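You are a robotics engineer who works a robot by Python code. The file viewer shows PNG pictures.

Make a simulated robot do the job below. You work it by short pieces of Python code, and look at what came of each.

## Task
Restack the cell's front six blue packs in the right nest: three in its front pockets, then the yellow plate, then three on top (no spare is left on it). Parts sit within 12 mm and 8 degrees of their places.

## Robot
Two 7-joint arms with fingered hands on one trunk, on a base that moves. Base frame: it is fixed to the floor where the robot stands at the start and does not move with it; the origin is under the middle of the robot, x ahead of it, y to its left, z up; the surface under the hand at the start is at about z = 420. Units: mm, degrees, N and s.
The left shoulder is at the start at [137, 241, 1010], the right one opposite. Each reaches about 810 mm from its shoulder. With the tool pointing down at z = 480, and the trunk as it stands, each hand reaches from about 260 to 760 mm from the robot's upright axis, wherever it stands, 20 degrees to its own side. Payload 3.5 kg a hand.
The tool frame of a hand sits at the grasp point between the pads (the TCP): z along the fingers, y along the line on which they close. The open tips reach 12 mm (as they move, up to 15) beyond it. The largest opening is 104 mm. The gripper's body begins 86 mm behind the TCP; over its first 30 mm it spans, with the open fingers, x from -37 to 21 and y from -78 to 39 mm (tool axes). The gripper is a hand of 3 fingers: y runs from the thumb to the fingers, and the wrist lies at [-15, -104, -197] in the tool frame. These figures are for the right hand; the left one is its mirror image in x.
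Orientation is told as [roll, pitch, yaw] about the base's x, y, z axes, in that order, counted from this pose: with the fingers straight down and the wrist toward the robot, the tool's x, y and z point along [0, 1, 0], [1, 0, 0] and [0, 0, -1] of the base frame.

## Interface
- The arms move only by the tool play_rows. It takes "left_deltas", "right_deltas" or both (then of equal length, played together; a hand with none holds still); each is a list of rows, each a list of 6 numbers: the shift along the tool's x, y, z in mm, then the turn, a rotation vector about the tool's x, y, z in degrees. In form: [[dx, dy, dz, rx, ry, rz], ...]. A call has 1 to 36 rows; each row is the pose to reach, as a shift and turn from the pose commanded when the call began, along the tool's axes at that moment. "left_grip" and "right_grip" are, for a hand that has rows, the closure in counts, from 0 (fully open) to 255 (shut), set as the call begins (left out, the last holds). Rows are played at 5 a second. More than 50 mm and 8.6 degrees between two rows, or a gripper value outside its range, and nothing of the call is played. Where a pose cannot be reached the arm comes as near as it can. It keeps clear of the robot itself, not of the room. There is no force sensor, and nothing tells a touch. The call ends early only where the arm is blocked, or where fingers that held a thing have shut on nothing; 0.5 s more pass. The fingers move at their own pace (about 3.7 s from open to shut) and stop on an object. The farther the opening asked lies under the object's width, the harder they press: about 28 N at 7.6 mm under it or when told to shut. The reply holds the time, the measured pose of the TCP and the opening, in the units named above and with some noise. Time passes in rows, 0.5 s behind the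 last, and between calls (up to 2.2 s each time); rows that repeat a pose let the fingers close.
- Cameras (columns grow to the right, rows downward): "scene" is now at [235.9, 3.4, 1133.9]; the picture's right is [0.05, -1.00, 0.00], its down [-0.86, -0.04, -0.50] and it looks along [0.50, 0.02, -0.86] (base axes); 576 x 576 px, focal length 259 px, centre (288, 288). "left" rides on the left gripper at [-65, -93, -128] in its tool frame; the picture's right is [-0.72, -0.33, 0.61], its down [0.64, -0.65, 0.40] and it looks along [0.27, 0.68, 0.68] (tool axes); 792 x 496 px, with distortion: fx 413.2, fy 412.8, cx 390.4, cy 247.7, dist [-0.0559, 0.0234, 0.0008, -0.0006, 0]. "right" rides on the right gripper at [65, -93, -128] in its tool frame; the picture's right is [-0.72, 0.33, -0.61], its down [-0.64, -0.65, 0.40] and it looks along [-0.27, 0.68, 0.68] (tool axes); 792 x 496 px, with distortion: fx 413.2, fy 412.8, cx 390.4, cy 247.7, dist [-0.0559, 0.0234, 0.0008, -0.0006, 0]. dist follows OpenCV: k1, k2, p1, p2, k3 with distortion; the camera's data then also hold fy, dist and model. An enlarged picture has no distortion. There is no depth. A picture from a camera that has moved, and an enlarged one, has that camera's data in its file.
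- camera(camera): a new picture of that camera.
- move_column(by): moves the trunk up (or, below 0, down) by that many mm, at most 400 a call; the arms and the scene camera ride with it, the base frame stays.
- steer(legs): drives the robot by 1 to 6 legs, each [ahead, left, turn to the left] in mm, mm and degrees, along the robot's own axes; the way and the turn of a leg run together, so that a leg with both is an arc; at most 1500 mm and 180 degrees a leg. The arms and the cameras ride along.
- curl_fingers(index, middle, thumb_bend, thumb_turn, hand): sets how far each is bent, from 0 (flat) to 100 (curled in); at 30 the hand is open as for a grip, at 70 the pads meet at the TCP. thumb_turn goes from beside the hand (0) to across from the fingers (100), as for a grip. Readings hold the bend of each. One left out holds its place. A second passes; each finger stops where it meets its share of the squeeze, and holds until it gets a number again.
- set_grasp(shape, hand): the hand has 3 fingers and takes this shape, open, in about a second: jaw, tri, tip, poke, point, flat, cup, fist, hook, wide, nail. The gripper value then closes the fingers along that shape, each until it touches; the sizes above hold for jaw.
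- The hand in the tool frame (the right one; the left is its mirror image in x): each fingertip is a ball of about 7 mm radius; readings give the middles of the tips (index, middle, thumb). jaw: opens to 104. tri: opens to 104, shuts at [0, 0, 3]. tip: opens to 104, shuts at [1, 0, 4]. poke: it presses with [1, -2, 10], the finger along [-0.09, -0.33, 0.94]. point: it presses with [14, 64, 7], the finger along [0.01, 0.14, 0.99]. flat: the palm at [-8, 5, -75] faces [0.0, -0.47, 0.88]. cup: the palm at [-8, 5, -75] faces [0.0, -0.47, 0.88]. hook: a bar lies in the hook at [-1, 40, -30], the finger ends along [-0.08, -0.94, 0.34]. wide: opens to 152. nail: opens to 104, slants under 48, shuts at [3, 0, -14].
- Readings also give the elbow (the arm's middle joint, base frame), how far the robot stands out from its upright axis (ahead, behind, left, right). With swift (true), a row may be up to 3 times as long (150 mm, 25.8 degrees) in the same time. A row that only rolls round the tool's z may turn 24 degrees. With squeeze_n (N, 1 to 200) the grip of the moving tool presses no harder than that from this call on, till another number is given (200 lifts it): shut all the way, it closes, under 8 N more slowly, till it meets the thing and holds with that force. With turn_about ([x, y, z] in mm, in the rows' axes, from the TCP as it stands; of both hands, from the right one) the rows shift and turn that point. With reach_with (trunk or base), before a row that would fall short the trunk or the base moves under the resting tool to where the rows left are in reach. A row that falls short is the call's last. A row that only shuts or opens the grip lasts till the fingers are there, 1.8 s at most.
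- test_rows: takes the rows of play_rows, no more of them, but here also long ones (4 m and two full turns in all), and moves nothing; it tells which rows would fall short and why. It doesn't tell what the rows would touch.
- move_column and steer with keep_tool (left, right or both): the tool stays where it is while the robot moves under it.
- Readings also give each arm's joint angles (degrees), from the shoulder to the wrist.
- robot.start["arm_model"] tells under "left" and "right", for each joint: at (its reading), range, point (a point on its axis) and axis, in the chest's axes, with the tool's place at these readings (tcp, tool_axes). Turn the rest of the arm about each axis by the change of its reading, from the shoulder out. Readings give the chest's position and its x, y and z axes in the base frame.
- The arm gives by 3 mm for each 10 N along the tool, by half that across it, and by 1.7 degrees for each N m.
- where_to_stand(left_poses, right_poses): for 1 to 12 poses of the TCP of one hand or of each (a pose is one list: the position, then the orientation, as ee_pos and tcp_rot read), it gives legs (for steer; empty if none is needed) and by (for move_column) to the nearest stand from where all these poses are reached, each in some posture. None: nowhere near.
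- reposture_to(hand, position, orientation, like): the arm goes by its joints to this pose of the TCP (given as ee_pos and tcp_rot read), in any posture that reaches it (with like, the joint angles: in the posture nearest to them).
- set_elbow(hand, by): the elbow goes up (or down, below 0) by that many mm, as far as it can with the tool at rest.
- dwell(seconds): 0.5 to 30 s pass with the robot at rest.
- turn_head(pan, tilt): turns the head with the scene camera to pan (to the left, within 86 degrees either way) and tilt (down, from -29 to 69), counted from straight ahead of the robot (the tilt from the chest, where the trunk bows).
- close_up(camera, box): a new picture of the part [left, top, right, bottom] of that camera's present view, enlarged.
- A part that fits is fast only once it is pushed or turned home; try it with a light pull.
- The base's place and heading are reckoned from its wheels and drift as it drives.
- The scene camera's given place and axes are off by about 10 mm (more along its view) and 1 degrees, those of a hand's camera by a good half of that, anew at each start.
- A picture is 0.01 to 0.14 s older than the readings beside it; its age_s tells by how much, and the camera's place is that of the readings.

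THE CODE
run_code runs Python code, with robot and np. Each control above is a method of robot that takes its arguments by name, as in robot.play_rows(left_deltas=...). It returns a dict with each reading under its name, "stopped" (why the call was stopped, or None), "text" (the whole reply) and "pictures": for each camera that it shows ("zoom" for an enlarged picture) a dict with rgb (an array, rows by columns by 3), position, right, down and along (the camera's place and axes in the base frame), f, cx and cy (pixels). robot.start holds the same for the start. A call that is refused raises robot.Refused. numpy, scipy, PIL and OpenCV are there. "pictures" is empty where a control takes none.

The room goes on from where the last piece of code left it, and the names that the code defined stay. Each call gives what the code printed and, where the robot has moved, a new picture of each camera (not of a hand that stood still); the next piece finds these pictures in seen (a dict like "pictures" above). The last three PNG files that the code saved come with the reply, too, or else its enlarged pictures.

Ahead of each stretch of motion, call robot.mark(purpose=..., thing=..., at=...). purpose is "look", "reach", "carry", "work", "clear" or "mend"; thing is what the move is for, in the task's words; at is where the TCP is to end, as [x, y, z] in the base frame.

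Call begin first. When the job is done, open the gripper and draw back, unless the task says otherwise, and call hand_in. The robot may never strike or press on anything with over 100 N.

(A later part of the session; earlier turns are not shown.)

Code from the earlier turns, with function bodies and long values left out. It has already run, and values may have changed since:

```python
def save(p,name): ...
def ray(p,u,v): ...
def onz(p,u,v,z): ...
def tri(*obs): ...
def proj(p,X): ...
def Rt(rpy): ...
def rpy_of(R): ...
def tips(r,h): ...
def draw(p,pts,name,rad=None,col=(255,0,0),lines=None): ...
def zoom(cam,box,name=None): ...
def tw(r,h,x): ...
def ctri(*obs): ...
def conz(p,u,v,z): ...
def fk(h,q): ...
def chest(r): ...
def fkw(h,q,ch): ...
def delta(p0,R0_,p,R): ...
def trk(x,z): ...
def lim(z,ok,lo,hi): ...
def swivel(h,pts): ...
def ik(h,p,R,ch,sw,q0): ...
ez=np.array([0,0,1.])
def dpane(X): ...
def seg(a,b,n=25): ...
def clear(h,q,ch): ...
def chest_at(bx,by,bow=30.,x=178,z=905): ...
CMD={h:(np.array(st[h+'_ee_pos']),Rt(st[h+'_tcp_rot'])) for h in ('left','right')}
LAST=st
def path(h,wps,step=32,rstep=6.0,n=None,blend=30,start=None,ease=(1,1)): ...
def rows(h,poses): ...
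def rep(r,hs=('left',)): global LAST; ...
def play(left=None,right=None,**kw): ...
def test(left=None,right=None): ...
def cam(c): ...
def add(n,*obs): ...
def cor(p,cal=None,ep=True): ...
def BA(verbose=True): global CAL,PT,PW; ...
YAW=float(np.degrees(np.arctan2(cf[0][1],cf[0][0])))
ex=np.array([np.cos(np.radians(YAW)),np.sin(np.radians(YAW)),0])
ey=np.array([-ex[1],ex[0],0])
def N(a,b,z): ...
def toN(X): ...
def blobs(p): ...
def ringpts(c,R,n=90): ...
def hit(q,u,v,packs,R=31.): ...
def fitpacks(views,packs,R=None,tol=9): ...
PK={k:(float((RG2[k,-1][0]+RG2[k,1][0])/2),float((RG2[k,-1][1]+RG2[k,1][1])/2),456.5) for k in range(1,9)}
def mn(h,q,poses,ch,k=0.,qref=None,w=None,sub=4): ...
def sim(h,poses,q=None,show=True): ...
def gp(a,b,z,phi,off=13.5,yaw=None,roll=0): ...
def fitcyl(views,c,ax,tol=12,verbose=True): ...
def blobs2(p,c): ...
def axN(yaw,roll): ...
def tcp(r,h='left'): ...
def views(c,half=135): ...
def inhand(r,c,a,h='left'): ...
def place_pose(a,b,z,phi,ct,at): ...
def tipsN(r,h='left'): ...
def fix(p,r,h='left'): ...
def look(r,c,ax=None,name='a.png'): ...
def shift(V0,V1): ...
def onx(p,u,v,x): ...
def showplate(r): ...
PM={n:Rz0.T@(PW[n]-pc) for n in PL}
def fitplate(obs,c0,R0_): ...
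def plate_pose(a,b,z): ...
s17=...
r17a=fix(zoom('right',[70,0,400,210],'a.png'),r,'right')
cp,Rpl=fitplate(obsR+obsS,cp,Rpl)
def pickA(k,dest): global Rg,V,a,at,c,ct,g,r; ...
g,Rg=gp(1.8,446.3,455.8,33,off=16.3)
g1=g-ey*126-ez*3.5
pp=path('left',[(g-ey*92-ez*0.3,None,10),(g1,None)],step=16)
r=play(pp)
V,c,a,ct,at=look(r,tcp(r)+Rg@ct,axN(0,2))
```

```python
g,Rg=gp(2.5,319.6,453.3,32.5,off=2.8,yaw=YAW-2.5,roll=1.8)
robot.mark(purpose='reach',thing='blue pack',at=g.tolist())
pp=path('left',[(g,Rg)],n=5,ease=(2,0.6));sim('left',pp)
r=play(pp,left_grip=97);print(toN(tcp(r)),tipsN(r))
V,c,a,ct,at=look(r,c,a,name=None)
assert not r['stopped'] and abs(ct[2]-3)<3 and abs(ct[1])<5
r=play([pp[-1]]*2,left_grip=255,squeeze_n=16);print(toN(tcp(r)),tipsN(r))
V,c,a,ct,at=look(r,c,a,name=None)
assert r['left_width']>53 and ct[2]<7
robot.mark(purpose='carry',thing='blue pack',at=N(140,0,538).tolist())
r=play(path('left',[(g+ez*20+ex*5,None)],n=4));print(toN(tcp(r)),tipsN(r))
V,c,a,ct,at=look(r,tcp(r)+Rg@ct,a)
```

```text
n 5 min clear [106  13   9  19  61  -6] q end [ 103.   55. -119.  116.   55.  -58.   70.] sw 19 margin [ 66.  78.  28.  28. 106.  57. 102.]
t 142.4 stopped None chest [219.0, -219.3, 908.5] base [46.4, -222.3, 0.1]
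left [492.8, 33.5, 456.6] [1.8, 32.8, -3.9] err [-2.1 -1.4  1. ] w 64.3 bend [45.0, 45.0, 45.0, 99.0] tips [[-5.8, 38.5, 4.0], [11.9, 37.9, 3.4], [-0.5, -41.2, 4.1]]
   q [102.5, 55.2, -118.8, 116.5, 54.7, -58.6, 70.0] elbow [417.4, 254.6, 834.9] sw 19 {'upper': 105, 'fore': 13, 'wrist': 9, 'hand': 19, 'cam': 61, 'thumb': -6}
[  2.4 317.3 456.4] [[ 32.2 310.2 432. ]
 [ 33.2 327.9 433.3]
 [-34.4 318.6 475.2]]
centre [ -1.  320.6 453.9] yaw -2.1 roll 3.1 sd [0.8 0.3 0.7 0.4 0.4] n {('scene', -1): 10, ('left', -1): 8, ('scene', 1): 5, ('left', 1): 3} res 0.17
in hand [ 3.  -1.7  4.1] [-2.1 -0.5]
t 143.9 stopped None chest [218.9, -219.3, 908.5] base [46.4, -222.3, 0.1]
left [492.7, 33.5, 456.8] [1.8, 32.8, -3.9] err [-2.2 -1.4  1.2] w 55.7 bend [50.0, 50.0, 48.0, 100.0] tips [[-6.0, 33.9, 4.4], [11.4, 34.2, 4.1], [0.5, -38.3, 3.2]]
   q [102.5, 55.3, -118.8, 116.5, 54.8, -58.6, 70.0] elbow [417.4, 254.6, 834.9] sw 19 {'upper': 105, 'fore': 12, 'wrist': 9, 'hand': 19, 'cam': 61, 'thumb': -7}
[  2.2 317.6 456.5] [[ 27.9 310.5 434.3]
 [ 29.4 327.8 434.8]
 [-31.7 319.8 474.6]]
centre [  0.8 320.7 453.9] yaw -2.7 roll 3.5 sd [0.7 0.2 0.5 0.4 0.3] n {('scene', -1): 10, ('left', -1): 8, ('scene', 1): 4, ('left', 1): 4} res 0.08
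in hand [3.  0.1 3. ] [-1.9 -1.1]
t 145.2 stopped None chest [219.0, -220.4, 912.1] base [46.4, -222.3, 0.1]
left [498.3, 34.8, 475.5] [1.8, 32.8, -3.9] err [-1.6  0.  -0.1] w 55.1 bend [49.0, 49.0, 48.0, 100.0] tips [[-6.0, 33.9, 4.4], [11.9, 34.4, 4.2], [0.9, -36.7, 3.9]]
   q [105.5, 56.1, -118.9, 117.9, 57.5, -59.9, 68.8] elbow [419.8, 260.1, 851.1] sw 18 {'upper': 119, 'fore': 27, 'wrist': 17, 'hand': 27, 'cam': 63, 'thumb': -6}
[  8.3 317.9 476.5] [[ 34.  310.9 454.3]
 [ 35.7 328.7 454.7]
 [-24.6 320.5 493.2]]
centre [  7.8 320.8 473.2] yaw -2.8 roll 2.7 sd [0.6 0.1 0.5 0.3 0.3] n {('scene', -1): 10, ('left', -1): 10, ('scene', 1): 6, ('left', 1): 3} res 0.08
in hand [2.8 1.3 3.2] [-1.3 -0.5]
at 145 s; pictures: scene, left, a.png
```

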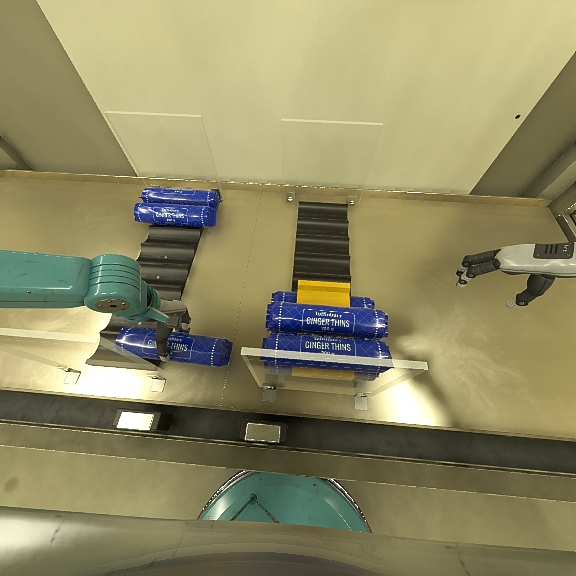

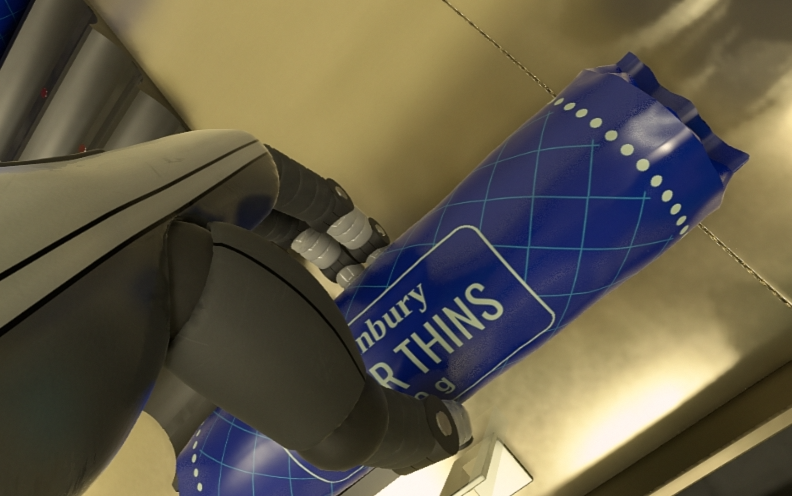

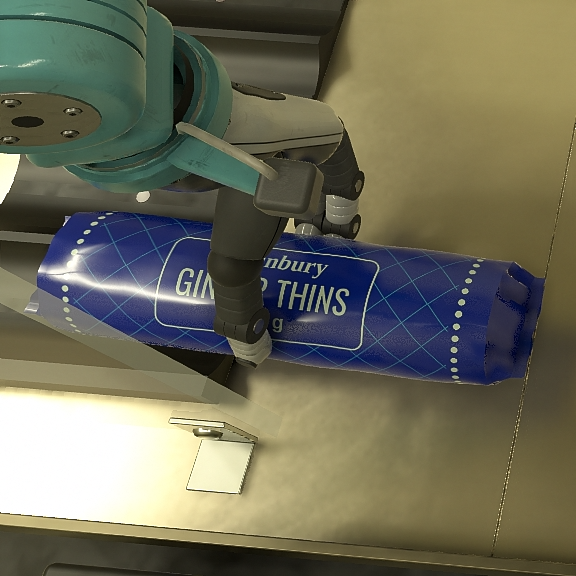

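```python
ct=np.array([2.3,0.5,3.2]);at_=np.array([1,-0.018,-0.006]);at_/=np.linalg.norm(at_)
d,Rd=place_pose(139.5,0,534.6,26.5,ct,at_)
p0=CMD['left'][0]
pp=path('left',[(N(30,315,510),None,20),(N(135,280,585),Rd,35),(d+ex*16+ey*15+ez*46,Rd,35),(d+ex*3+ez*14,None,8),(d,None)],step=32,ease=(1,2))
q=sim('left',pp)
def segdist(p,R,a,z):
    A=seg(p+R@ct-R[:,0]*128,p+R@ct+R[:,0]*128,60);An=toN(A);db=np.maximum(np.abs(An[:,1])-128,0);dr=np.maximum(np.hypot(An[:,0]-a,An[:,2]-z)-62,0)
    return np.hypot(db,dr).min()
print([round(min(segdist(p,R,a_,z_) for a_,z_ in ((3,528),(71,528),(1,457),(68,457),(135,457)))) for p,R in pp])
if test(pp):
    robot.mark(purpose='carry',thing='blue pack',at=d.tolist())
    r=play(pp);print(toN(tcp(r)),tipsN(r))
    V,c,a,ct2,at=look(r,tcp(r)+Rd@ct,name=None)
    if np.abs(toN(c)-[139.5,0,534]).max()<4:
        robot.mark(purpose='clear',thing='blue pack',at=(d+[4,0,2]).tolist())
        r=play(path('left',[(d+ex*5+ez*3,None)],n=3),left_grip=92);print(toN(tcp(r)),tipsN(r))
        V,c,a,_,_=look(r,N(138,0,528))
```

```text
n 20 min clear [122  31  21  30  65  -3] q end [ 109.   -2. -106.   73.   75.  -69.   79.] sw 8 margin [52. 21. 28. 26. 86. 43. 93.]
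[64, 63, 58, 50, 42, 34, 23, 23, 24, 26, 28, 30, 32, 34, 35, 32, 19, 10, 6, 5]
every row is in reach
left fingertips at the last pose, as now bent (base frame): [[653.0, -295.0, 519.0], [654.0, -277.0, 519.0], [590.0, -286.0, 552.0]]
t 149.6 stopped None chest [219.1, -220.5, 911.9] base [46.4, -222.3, 0.1]
left [624.2, -288.6, 539.3] [-1.2, 26.5, -2.5] err [-0.4 -0.4  1.6] w 55.2 bend [49.0, 49.0, 49.0, 100.0] tips [[-6.0, 33.9, 4.4], [11.2, 34.8, 4.2], [1.4, -36.5, 3.0]]
   q [106.6, -1.4, -102.9, 73.0, 72.3, -71.3, 77.9] elbow [530.6, -14.8, 837.4] sw 4 {'upper': 130, 'fore': 143, 'wrist': 140, 'hand': 146, 'cam': 129, 'thumb': 119}
[140.8  -2.9 539.6] [[169.1  -9.7 520.7]
 [170.2   7.5 520.1]
 [106.8  -0.9 553.2]]
centre [139.3  -1.2 535.4] yaw -0.1 roll 1.0 sd [0.8 0.1 0.4 0.6 0.3] n {('scene', -1): 9, ('left', -1): 7, ('scene', 1): 9, ('left', 1): 3} res 0.18
in hand [1.8 0.5 4.4] [-1.5 -1.5]
t 150.6 stopped None chest [218.9, -220.5, 911.9] base [46.4, -222.3, 0.1]
left [628.4, -289.7, 541.8] [-1.1, 26.6, -2.5] err [-1.2 -1.4  1.1] w 66.9 bend [45.0, 45.0, 44.0, 100.0] tips [[-6.2, 40.1, 3.6], [11.2, 40.0, 4.8], [1.0, -40.8, 3.0]]
   q [106.7, -1.6, -102.6, 72.0, 72.8, -71.4, 76.8] elbow [530.0, -15.2, 836.4] sw 4 {'upper': 131, 'fore': 145, 'wrist': 144, 'hand': 150, 'cam': 133, 'thumb': 123}
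[144.5  -3.2 541.8] [[178.7 -10.3 520.7]
 [178.3   7.1 519.4]
 [106.7  -1.4 557.4]]
centre [139.5  -0.9 527.1] yaw 1.2 roll 1.7 sd [0.8 0.2 0.5 0.5 0.4] n {('scene', -1): 7, ('left', -1): 6, ('scene', 1): 9, ('left', 1): 4} res 0.21
in hand [ 2.5  2.1 15.4] [-3.  -1.5]
at 152 s; pictures: scene, left, a.png
```

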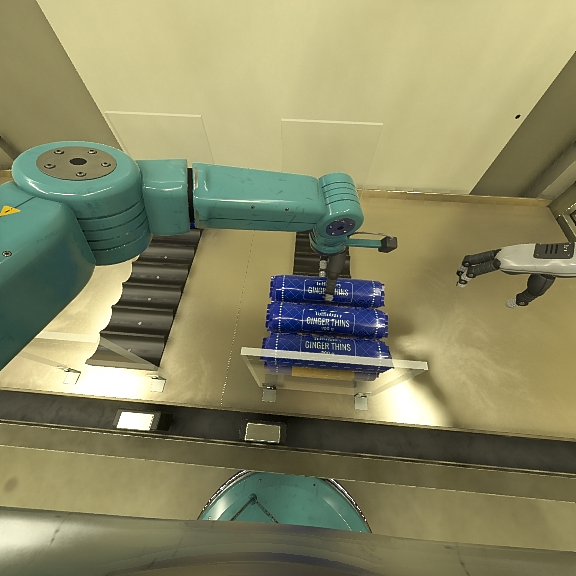

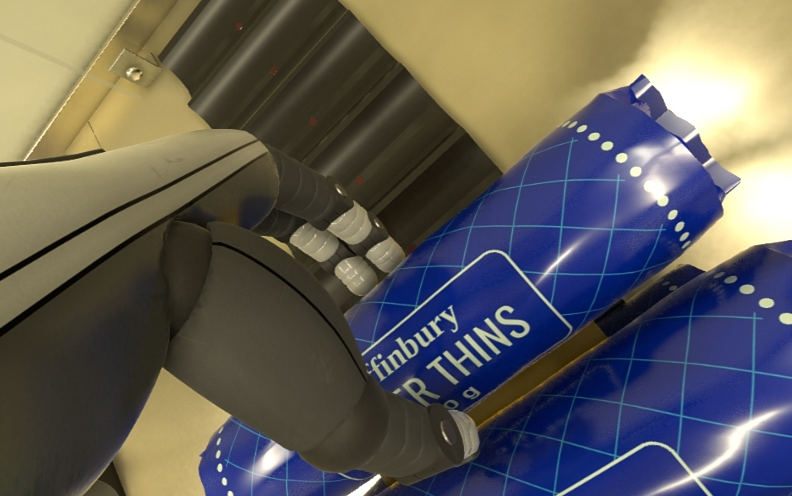

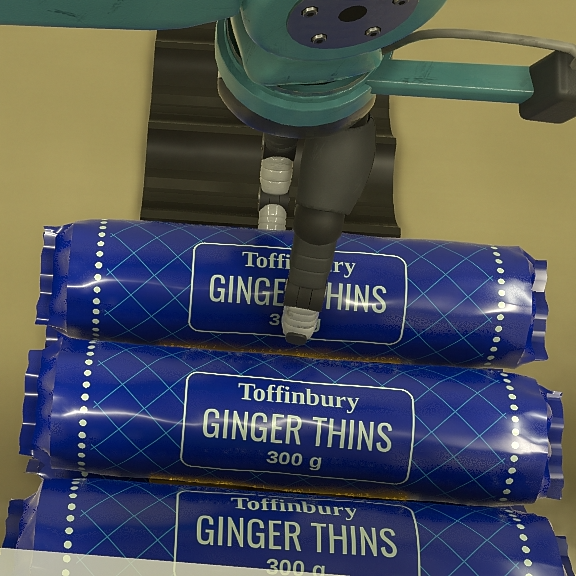

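```python
p0=CMD['left'][0]
pp=path('left',[(p0+ex*32+ez*62,None,30),(N(160,330,650),[0,8,YAW])],step=36,ease=(0.7,1))
sim('left',pp)
if test(pp):
    robot.mark(purpose='clear',thing='blue pack',at=pp[-1][0].tolist())
    r=play(pp,left_grip=0)
    s20=zoom('scene',[245,250,405,410],'a.png');r20=fix(zoom('right',[40,0,400,225],'b.png'),r,'right');s21=zoom('scene',[120,160,240,280],'c.png')
    print('top');[fitcyl([s20,r20],N(67.2*k+3,0,528),ey) for k in range(3)]
    print('bottom');[fitcyl([r20],N(67.2*k+1,0,456.8),ey) for k in range(3)]
    print('spare');[fitcyl([s21],N(*PK[k]),ey) for k in (7,8)];print(PK[7],PK[8])
    draw(cor(s20),[cp+Rpl@(PM[n]+[0,0,dz]) for n in ('pl1','pl12') for dz in (0,-29)],'a.png')
```

```text
n 14 min clear [135 149 152 155 140 128] q end [ 122.   62. -104.  119.   61.  -65.   64.] sw 7 margin [48. 21. 43. 25. 86. 39. 95.]
every row is in reach
left fingertips at the last pose, as now bent (base frame): [[690.0, 37.0, 641.0], [690.0, 54.0, 641.0], [610.0, 45.0, 653.0]]
t 155.2 stopped None chest [219.0, -220.5, 911.7] base [46.4, -222.3, 0.1]
left [650.0, 46.9, 651.6] [-0.1, 8.3, -1.3] err [-1.2  3.3  1.6] w 96.4 bend [32.0, 30.0, 35.0, 97.0] tips [[-7.0, 55.7, 4.2], [10.8, 59.6, 4.3], [-0.6, -59.1, 1.5]]
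   q [117.4, 63.3, -97.7, 119.0, 60.9, -67.5, 61.3] elbow [398.4, 277.3, 898.4] sw 4 {'upper': 171, 'fore': 159, 'wrist': 164, 'hand': 156, 'cam': 157, 'thumb': 133}
top
centre [  2.1  -1.  526.6] yaw 1.1 roll -0.3 sd [1.  0.3 1.3 0.7 1. ] n {('scene', -1): 6, ('right', -1): 1, ('scene', 1): 8} res 0.11
centre [ 69.8  -2.  525.3] yaw -0.5 roll -1.8 sd [0.9 0.2 0.9 0.5 0.5] n {('scene', -1): 8, ('right', -1): 8, ('scene', 1): 11} res 0.19
centre [139.7  -2.2 524.7] yaw -0.1 roll -2.2 sd [1.  0.2 0.9 0.5 0.6] n {('scene', -1): 7, ('right', -1): 5, ('scene', 1): 8} res 0.12
bottom
Traceback (most recent call last):
  File "code78", line 10, in <module>
    print('bottom');[fitcyl([r20],N(67.2*k+1,0,456.8),ey) for k in range(3)]
                     ~~~~~~^^^^^^^^^^^^^^^^^^^^^^^^^^^^^^
  File "code44", line 22, in fitcyl
    s=least_squares(f,np.zeros(5),loss='soft_l1');cc,a=model(s.x);sd=np.sqrt(np.diag(np.linalg.pinv(s.jac.T@s.jac)))
  File "code44", line 18, in f
    V=(cc+R*nr)[None]+(Sg[:,None]*HL*a-Os)[:,None];Pp=V-(V*Ds[:,None]).sum(2)[...,None]*Ds[:,None]
                       ~~~~~~~~~~~~~~~^~~
ValueError: operands could not be broadcast together with shapes (0,3) (0,)
at 157 s; pictures: scene, left, a.png, b.png, c.png
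```

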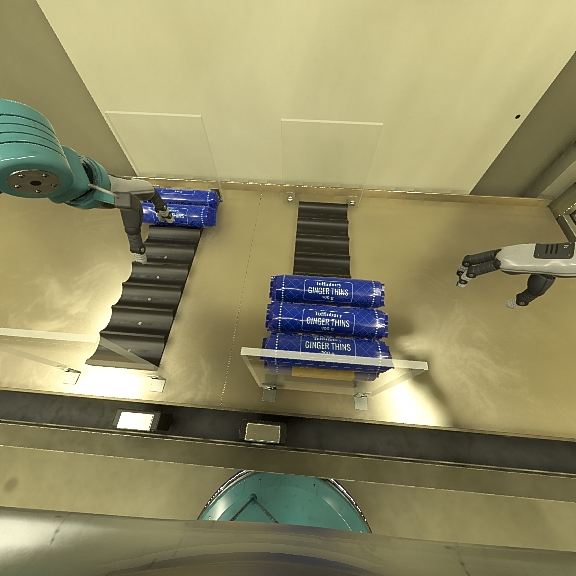

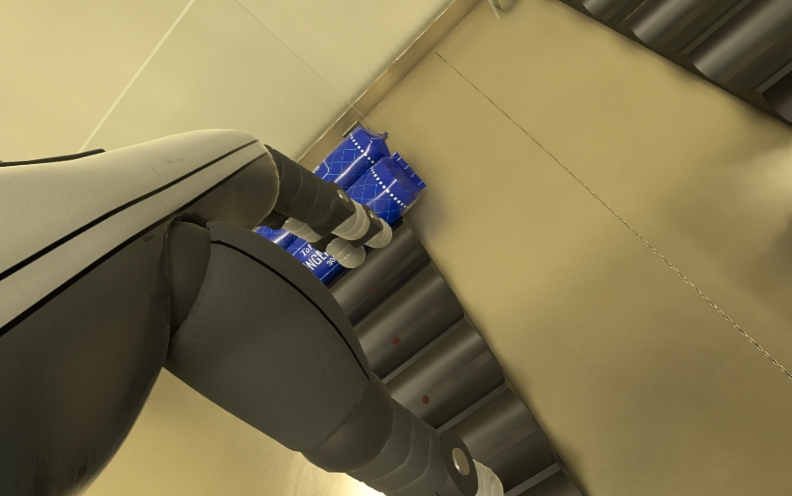

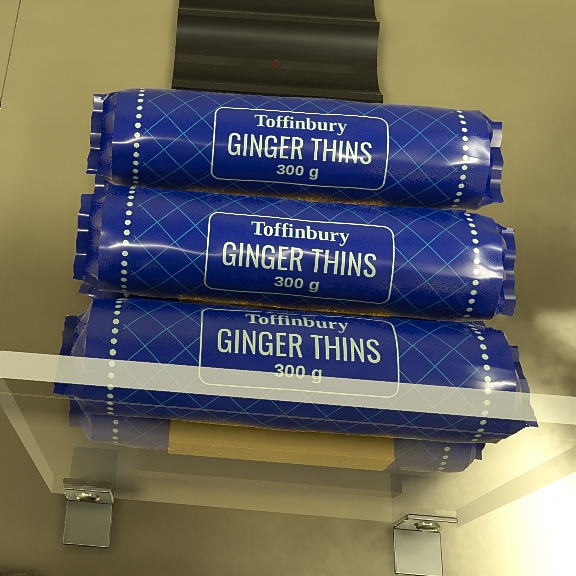

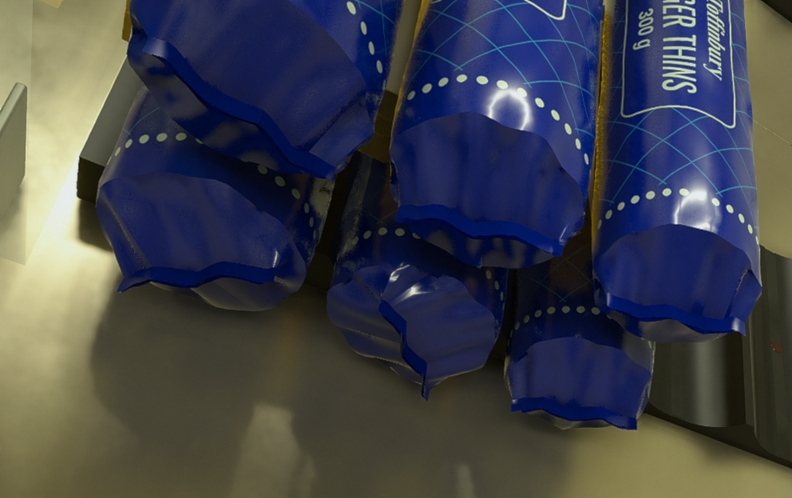

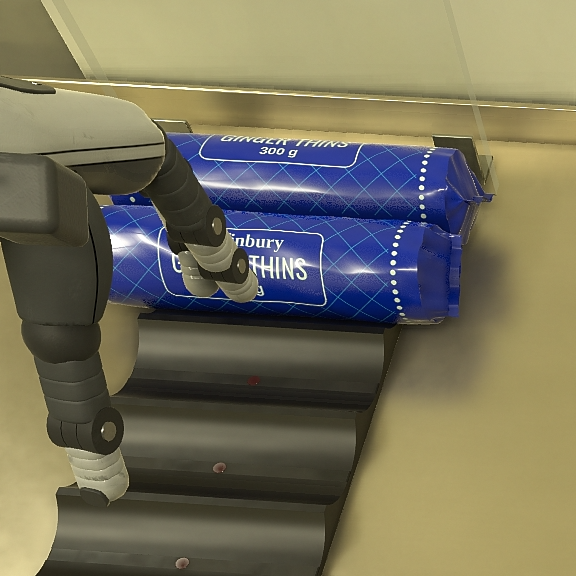

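```python
for n,(u0,v0),(u1,v1) in (('b1',(68,314),(117,292)),('b2',(392,427),(426,399)),('b3',(617,458),(637,428))):
    print(n,toN(conz(r17a,u0,v0,455)),toN(conz(r20,u1,v1,455)))
for (u0,v0),(u1,v1) in (((159,487),(168,453)),((417,507),(393,471))):
    print('plate corner',toN(conz(s17,u0,v0,480)),toN(conz(s20,u1,v1,480)))
l20=fix(zoom('left',[300,100,480,240]),LAST)
for k in (7,8): fitcyl([s21,l20],N(*PK[k]),ey);print(PK[k])
```

```text
b1 [ -13.7 -136.3  455. ] [ -16.2 -136.2  455. ]
b2 [  78.3 -137.8  455. ] [  77.8 -137.3  455. ]
b3 [ 164.8 -116.7  455. ] [ 165.  -115.9  455. ]
plate corner [-37.2  60.1 480. ] [-36.7  61.4 480. ]
plate corner [-36.4 -61.2 480. ] [-36.2 -64.  480. ]
centre [403.7 445.1 453.6] yaw 0.3 roll -1.4 sd [2.2 0.7 1.8 1.  1. ] n {('scene', -1): 12, ('left', -1): 9} res 0.08
(404.7423112218505, 444.11733768239964, 456.5)
centre [469.9 449.2 474.1] yaw 4.0 roll 10.9 sd [3.9 0.7 3.4 1.8 2.3] n {('scene', -1): 7, ('left', -1): 10, ('scene', 1): 1} res 0.36
(472.2246483744626, 444.1671164195758, 456.5)
at 159 s; pictures: 515_zoom.png
```

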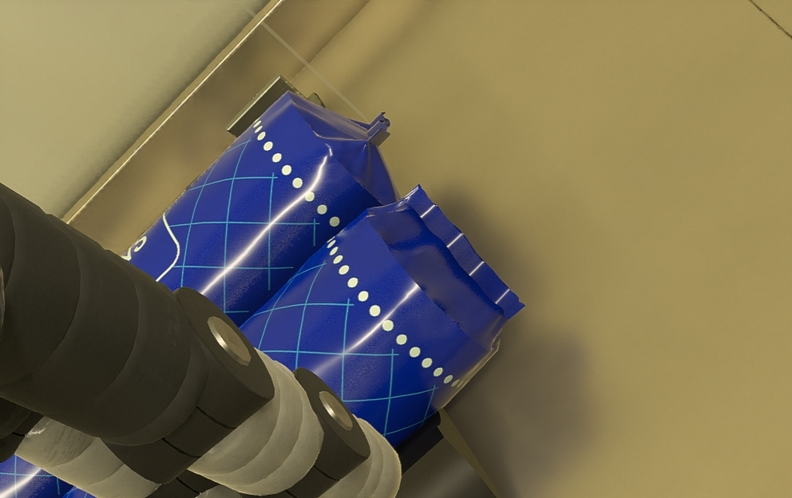

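```python
print(proj(cor(s21),[PW['p8_0'],PW['p7_S']]))
pts=[PW['p8_0'],PW['p7_S']]+[N(PK[k][0]+31*np.cos(t),PK[k][1]-94.15,456.5+31*np.sin(t)) for k in (7,8) for t in (1.4,2.0,2.6)]
draw(cor(s21),pts,'a.png');
```

```text
[[278.2 152.1]
 [303.8 253.7]]
at 159 s; pictures: a.png
```

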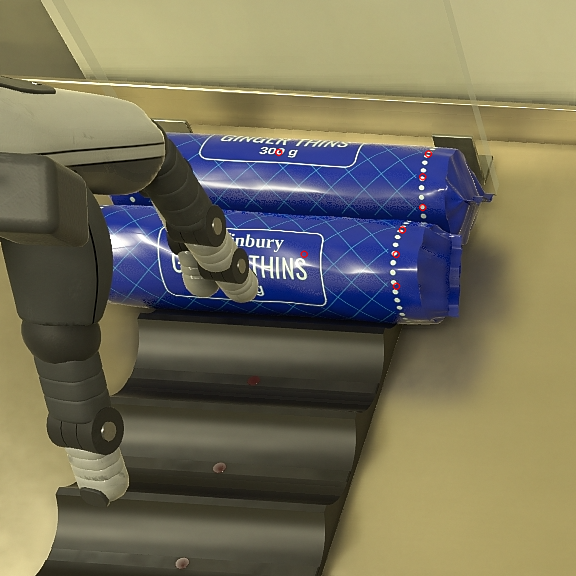

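Request:
hand_in()

```text
Handed in.
```

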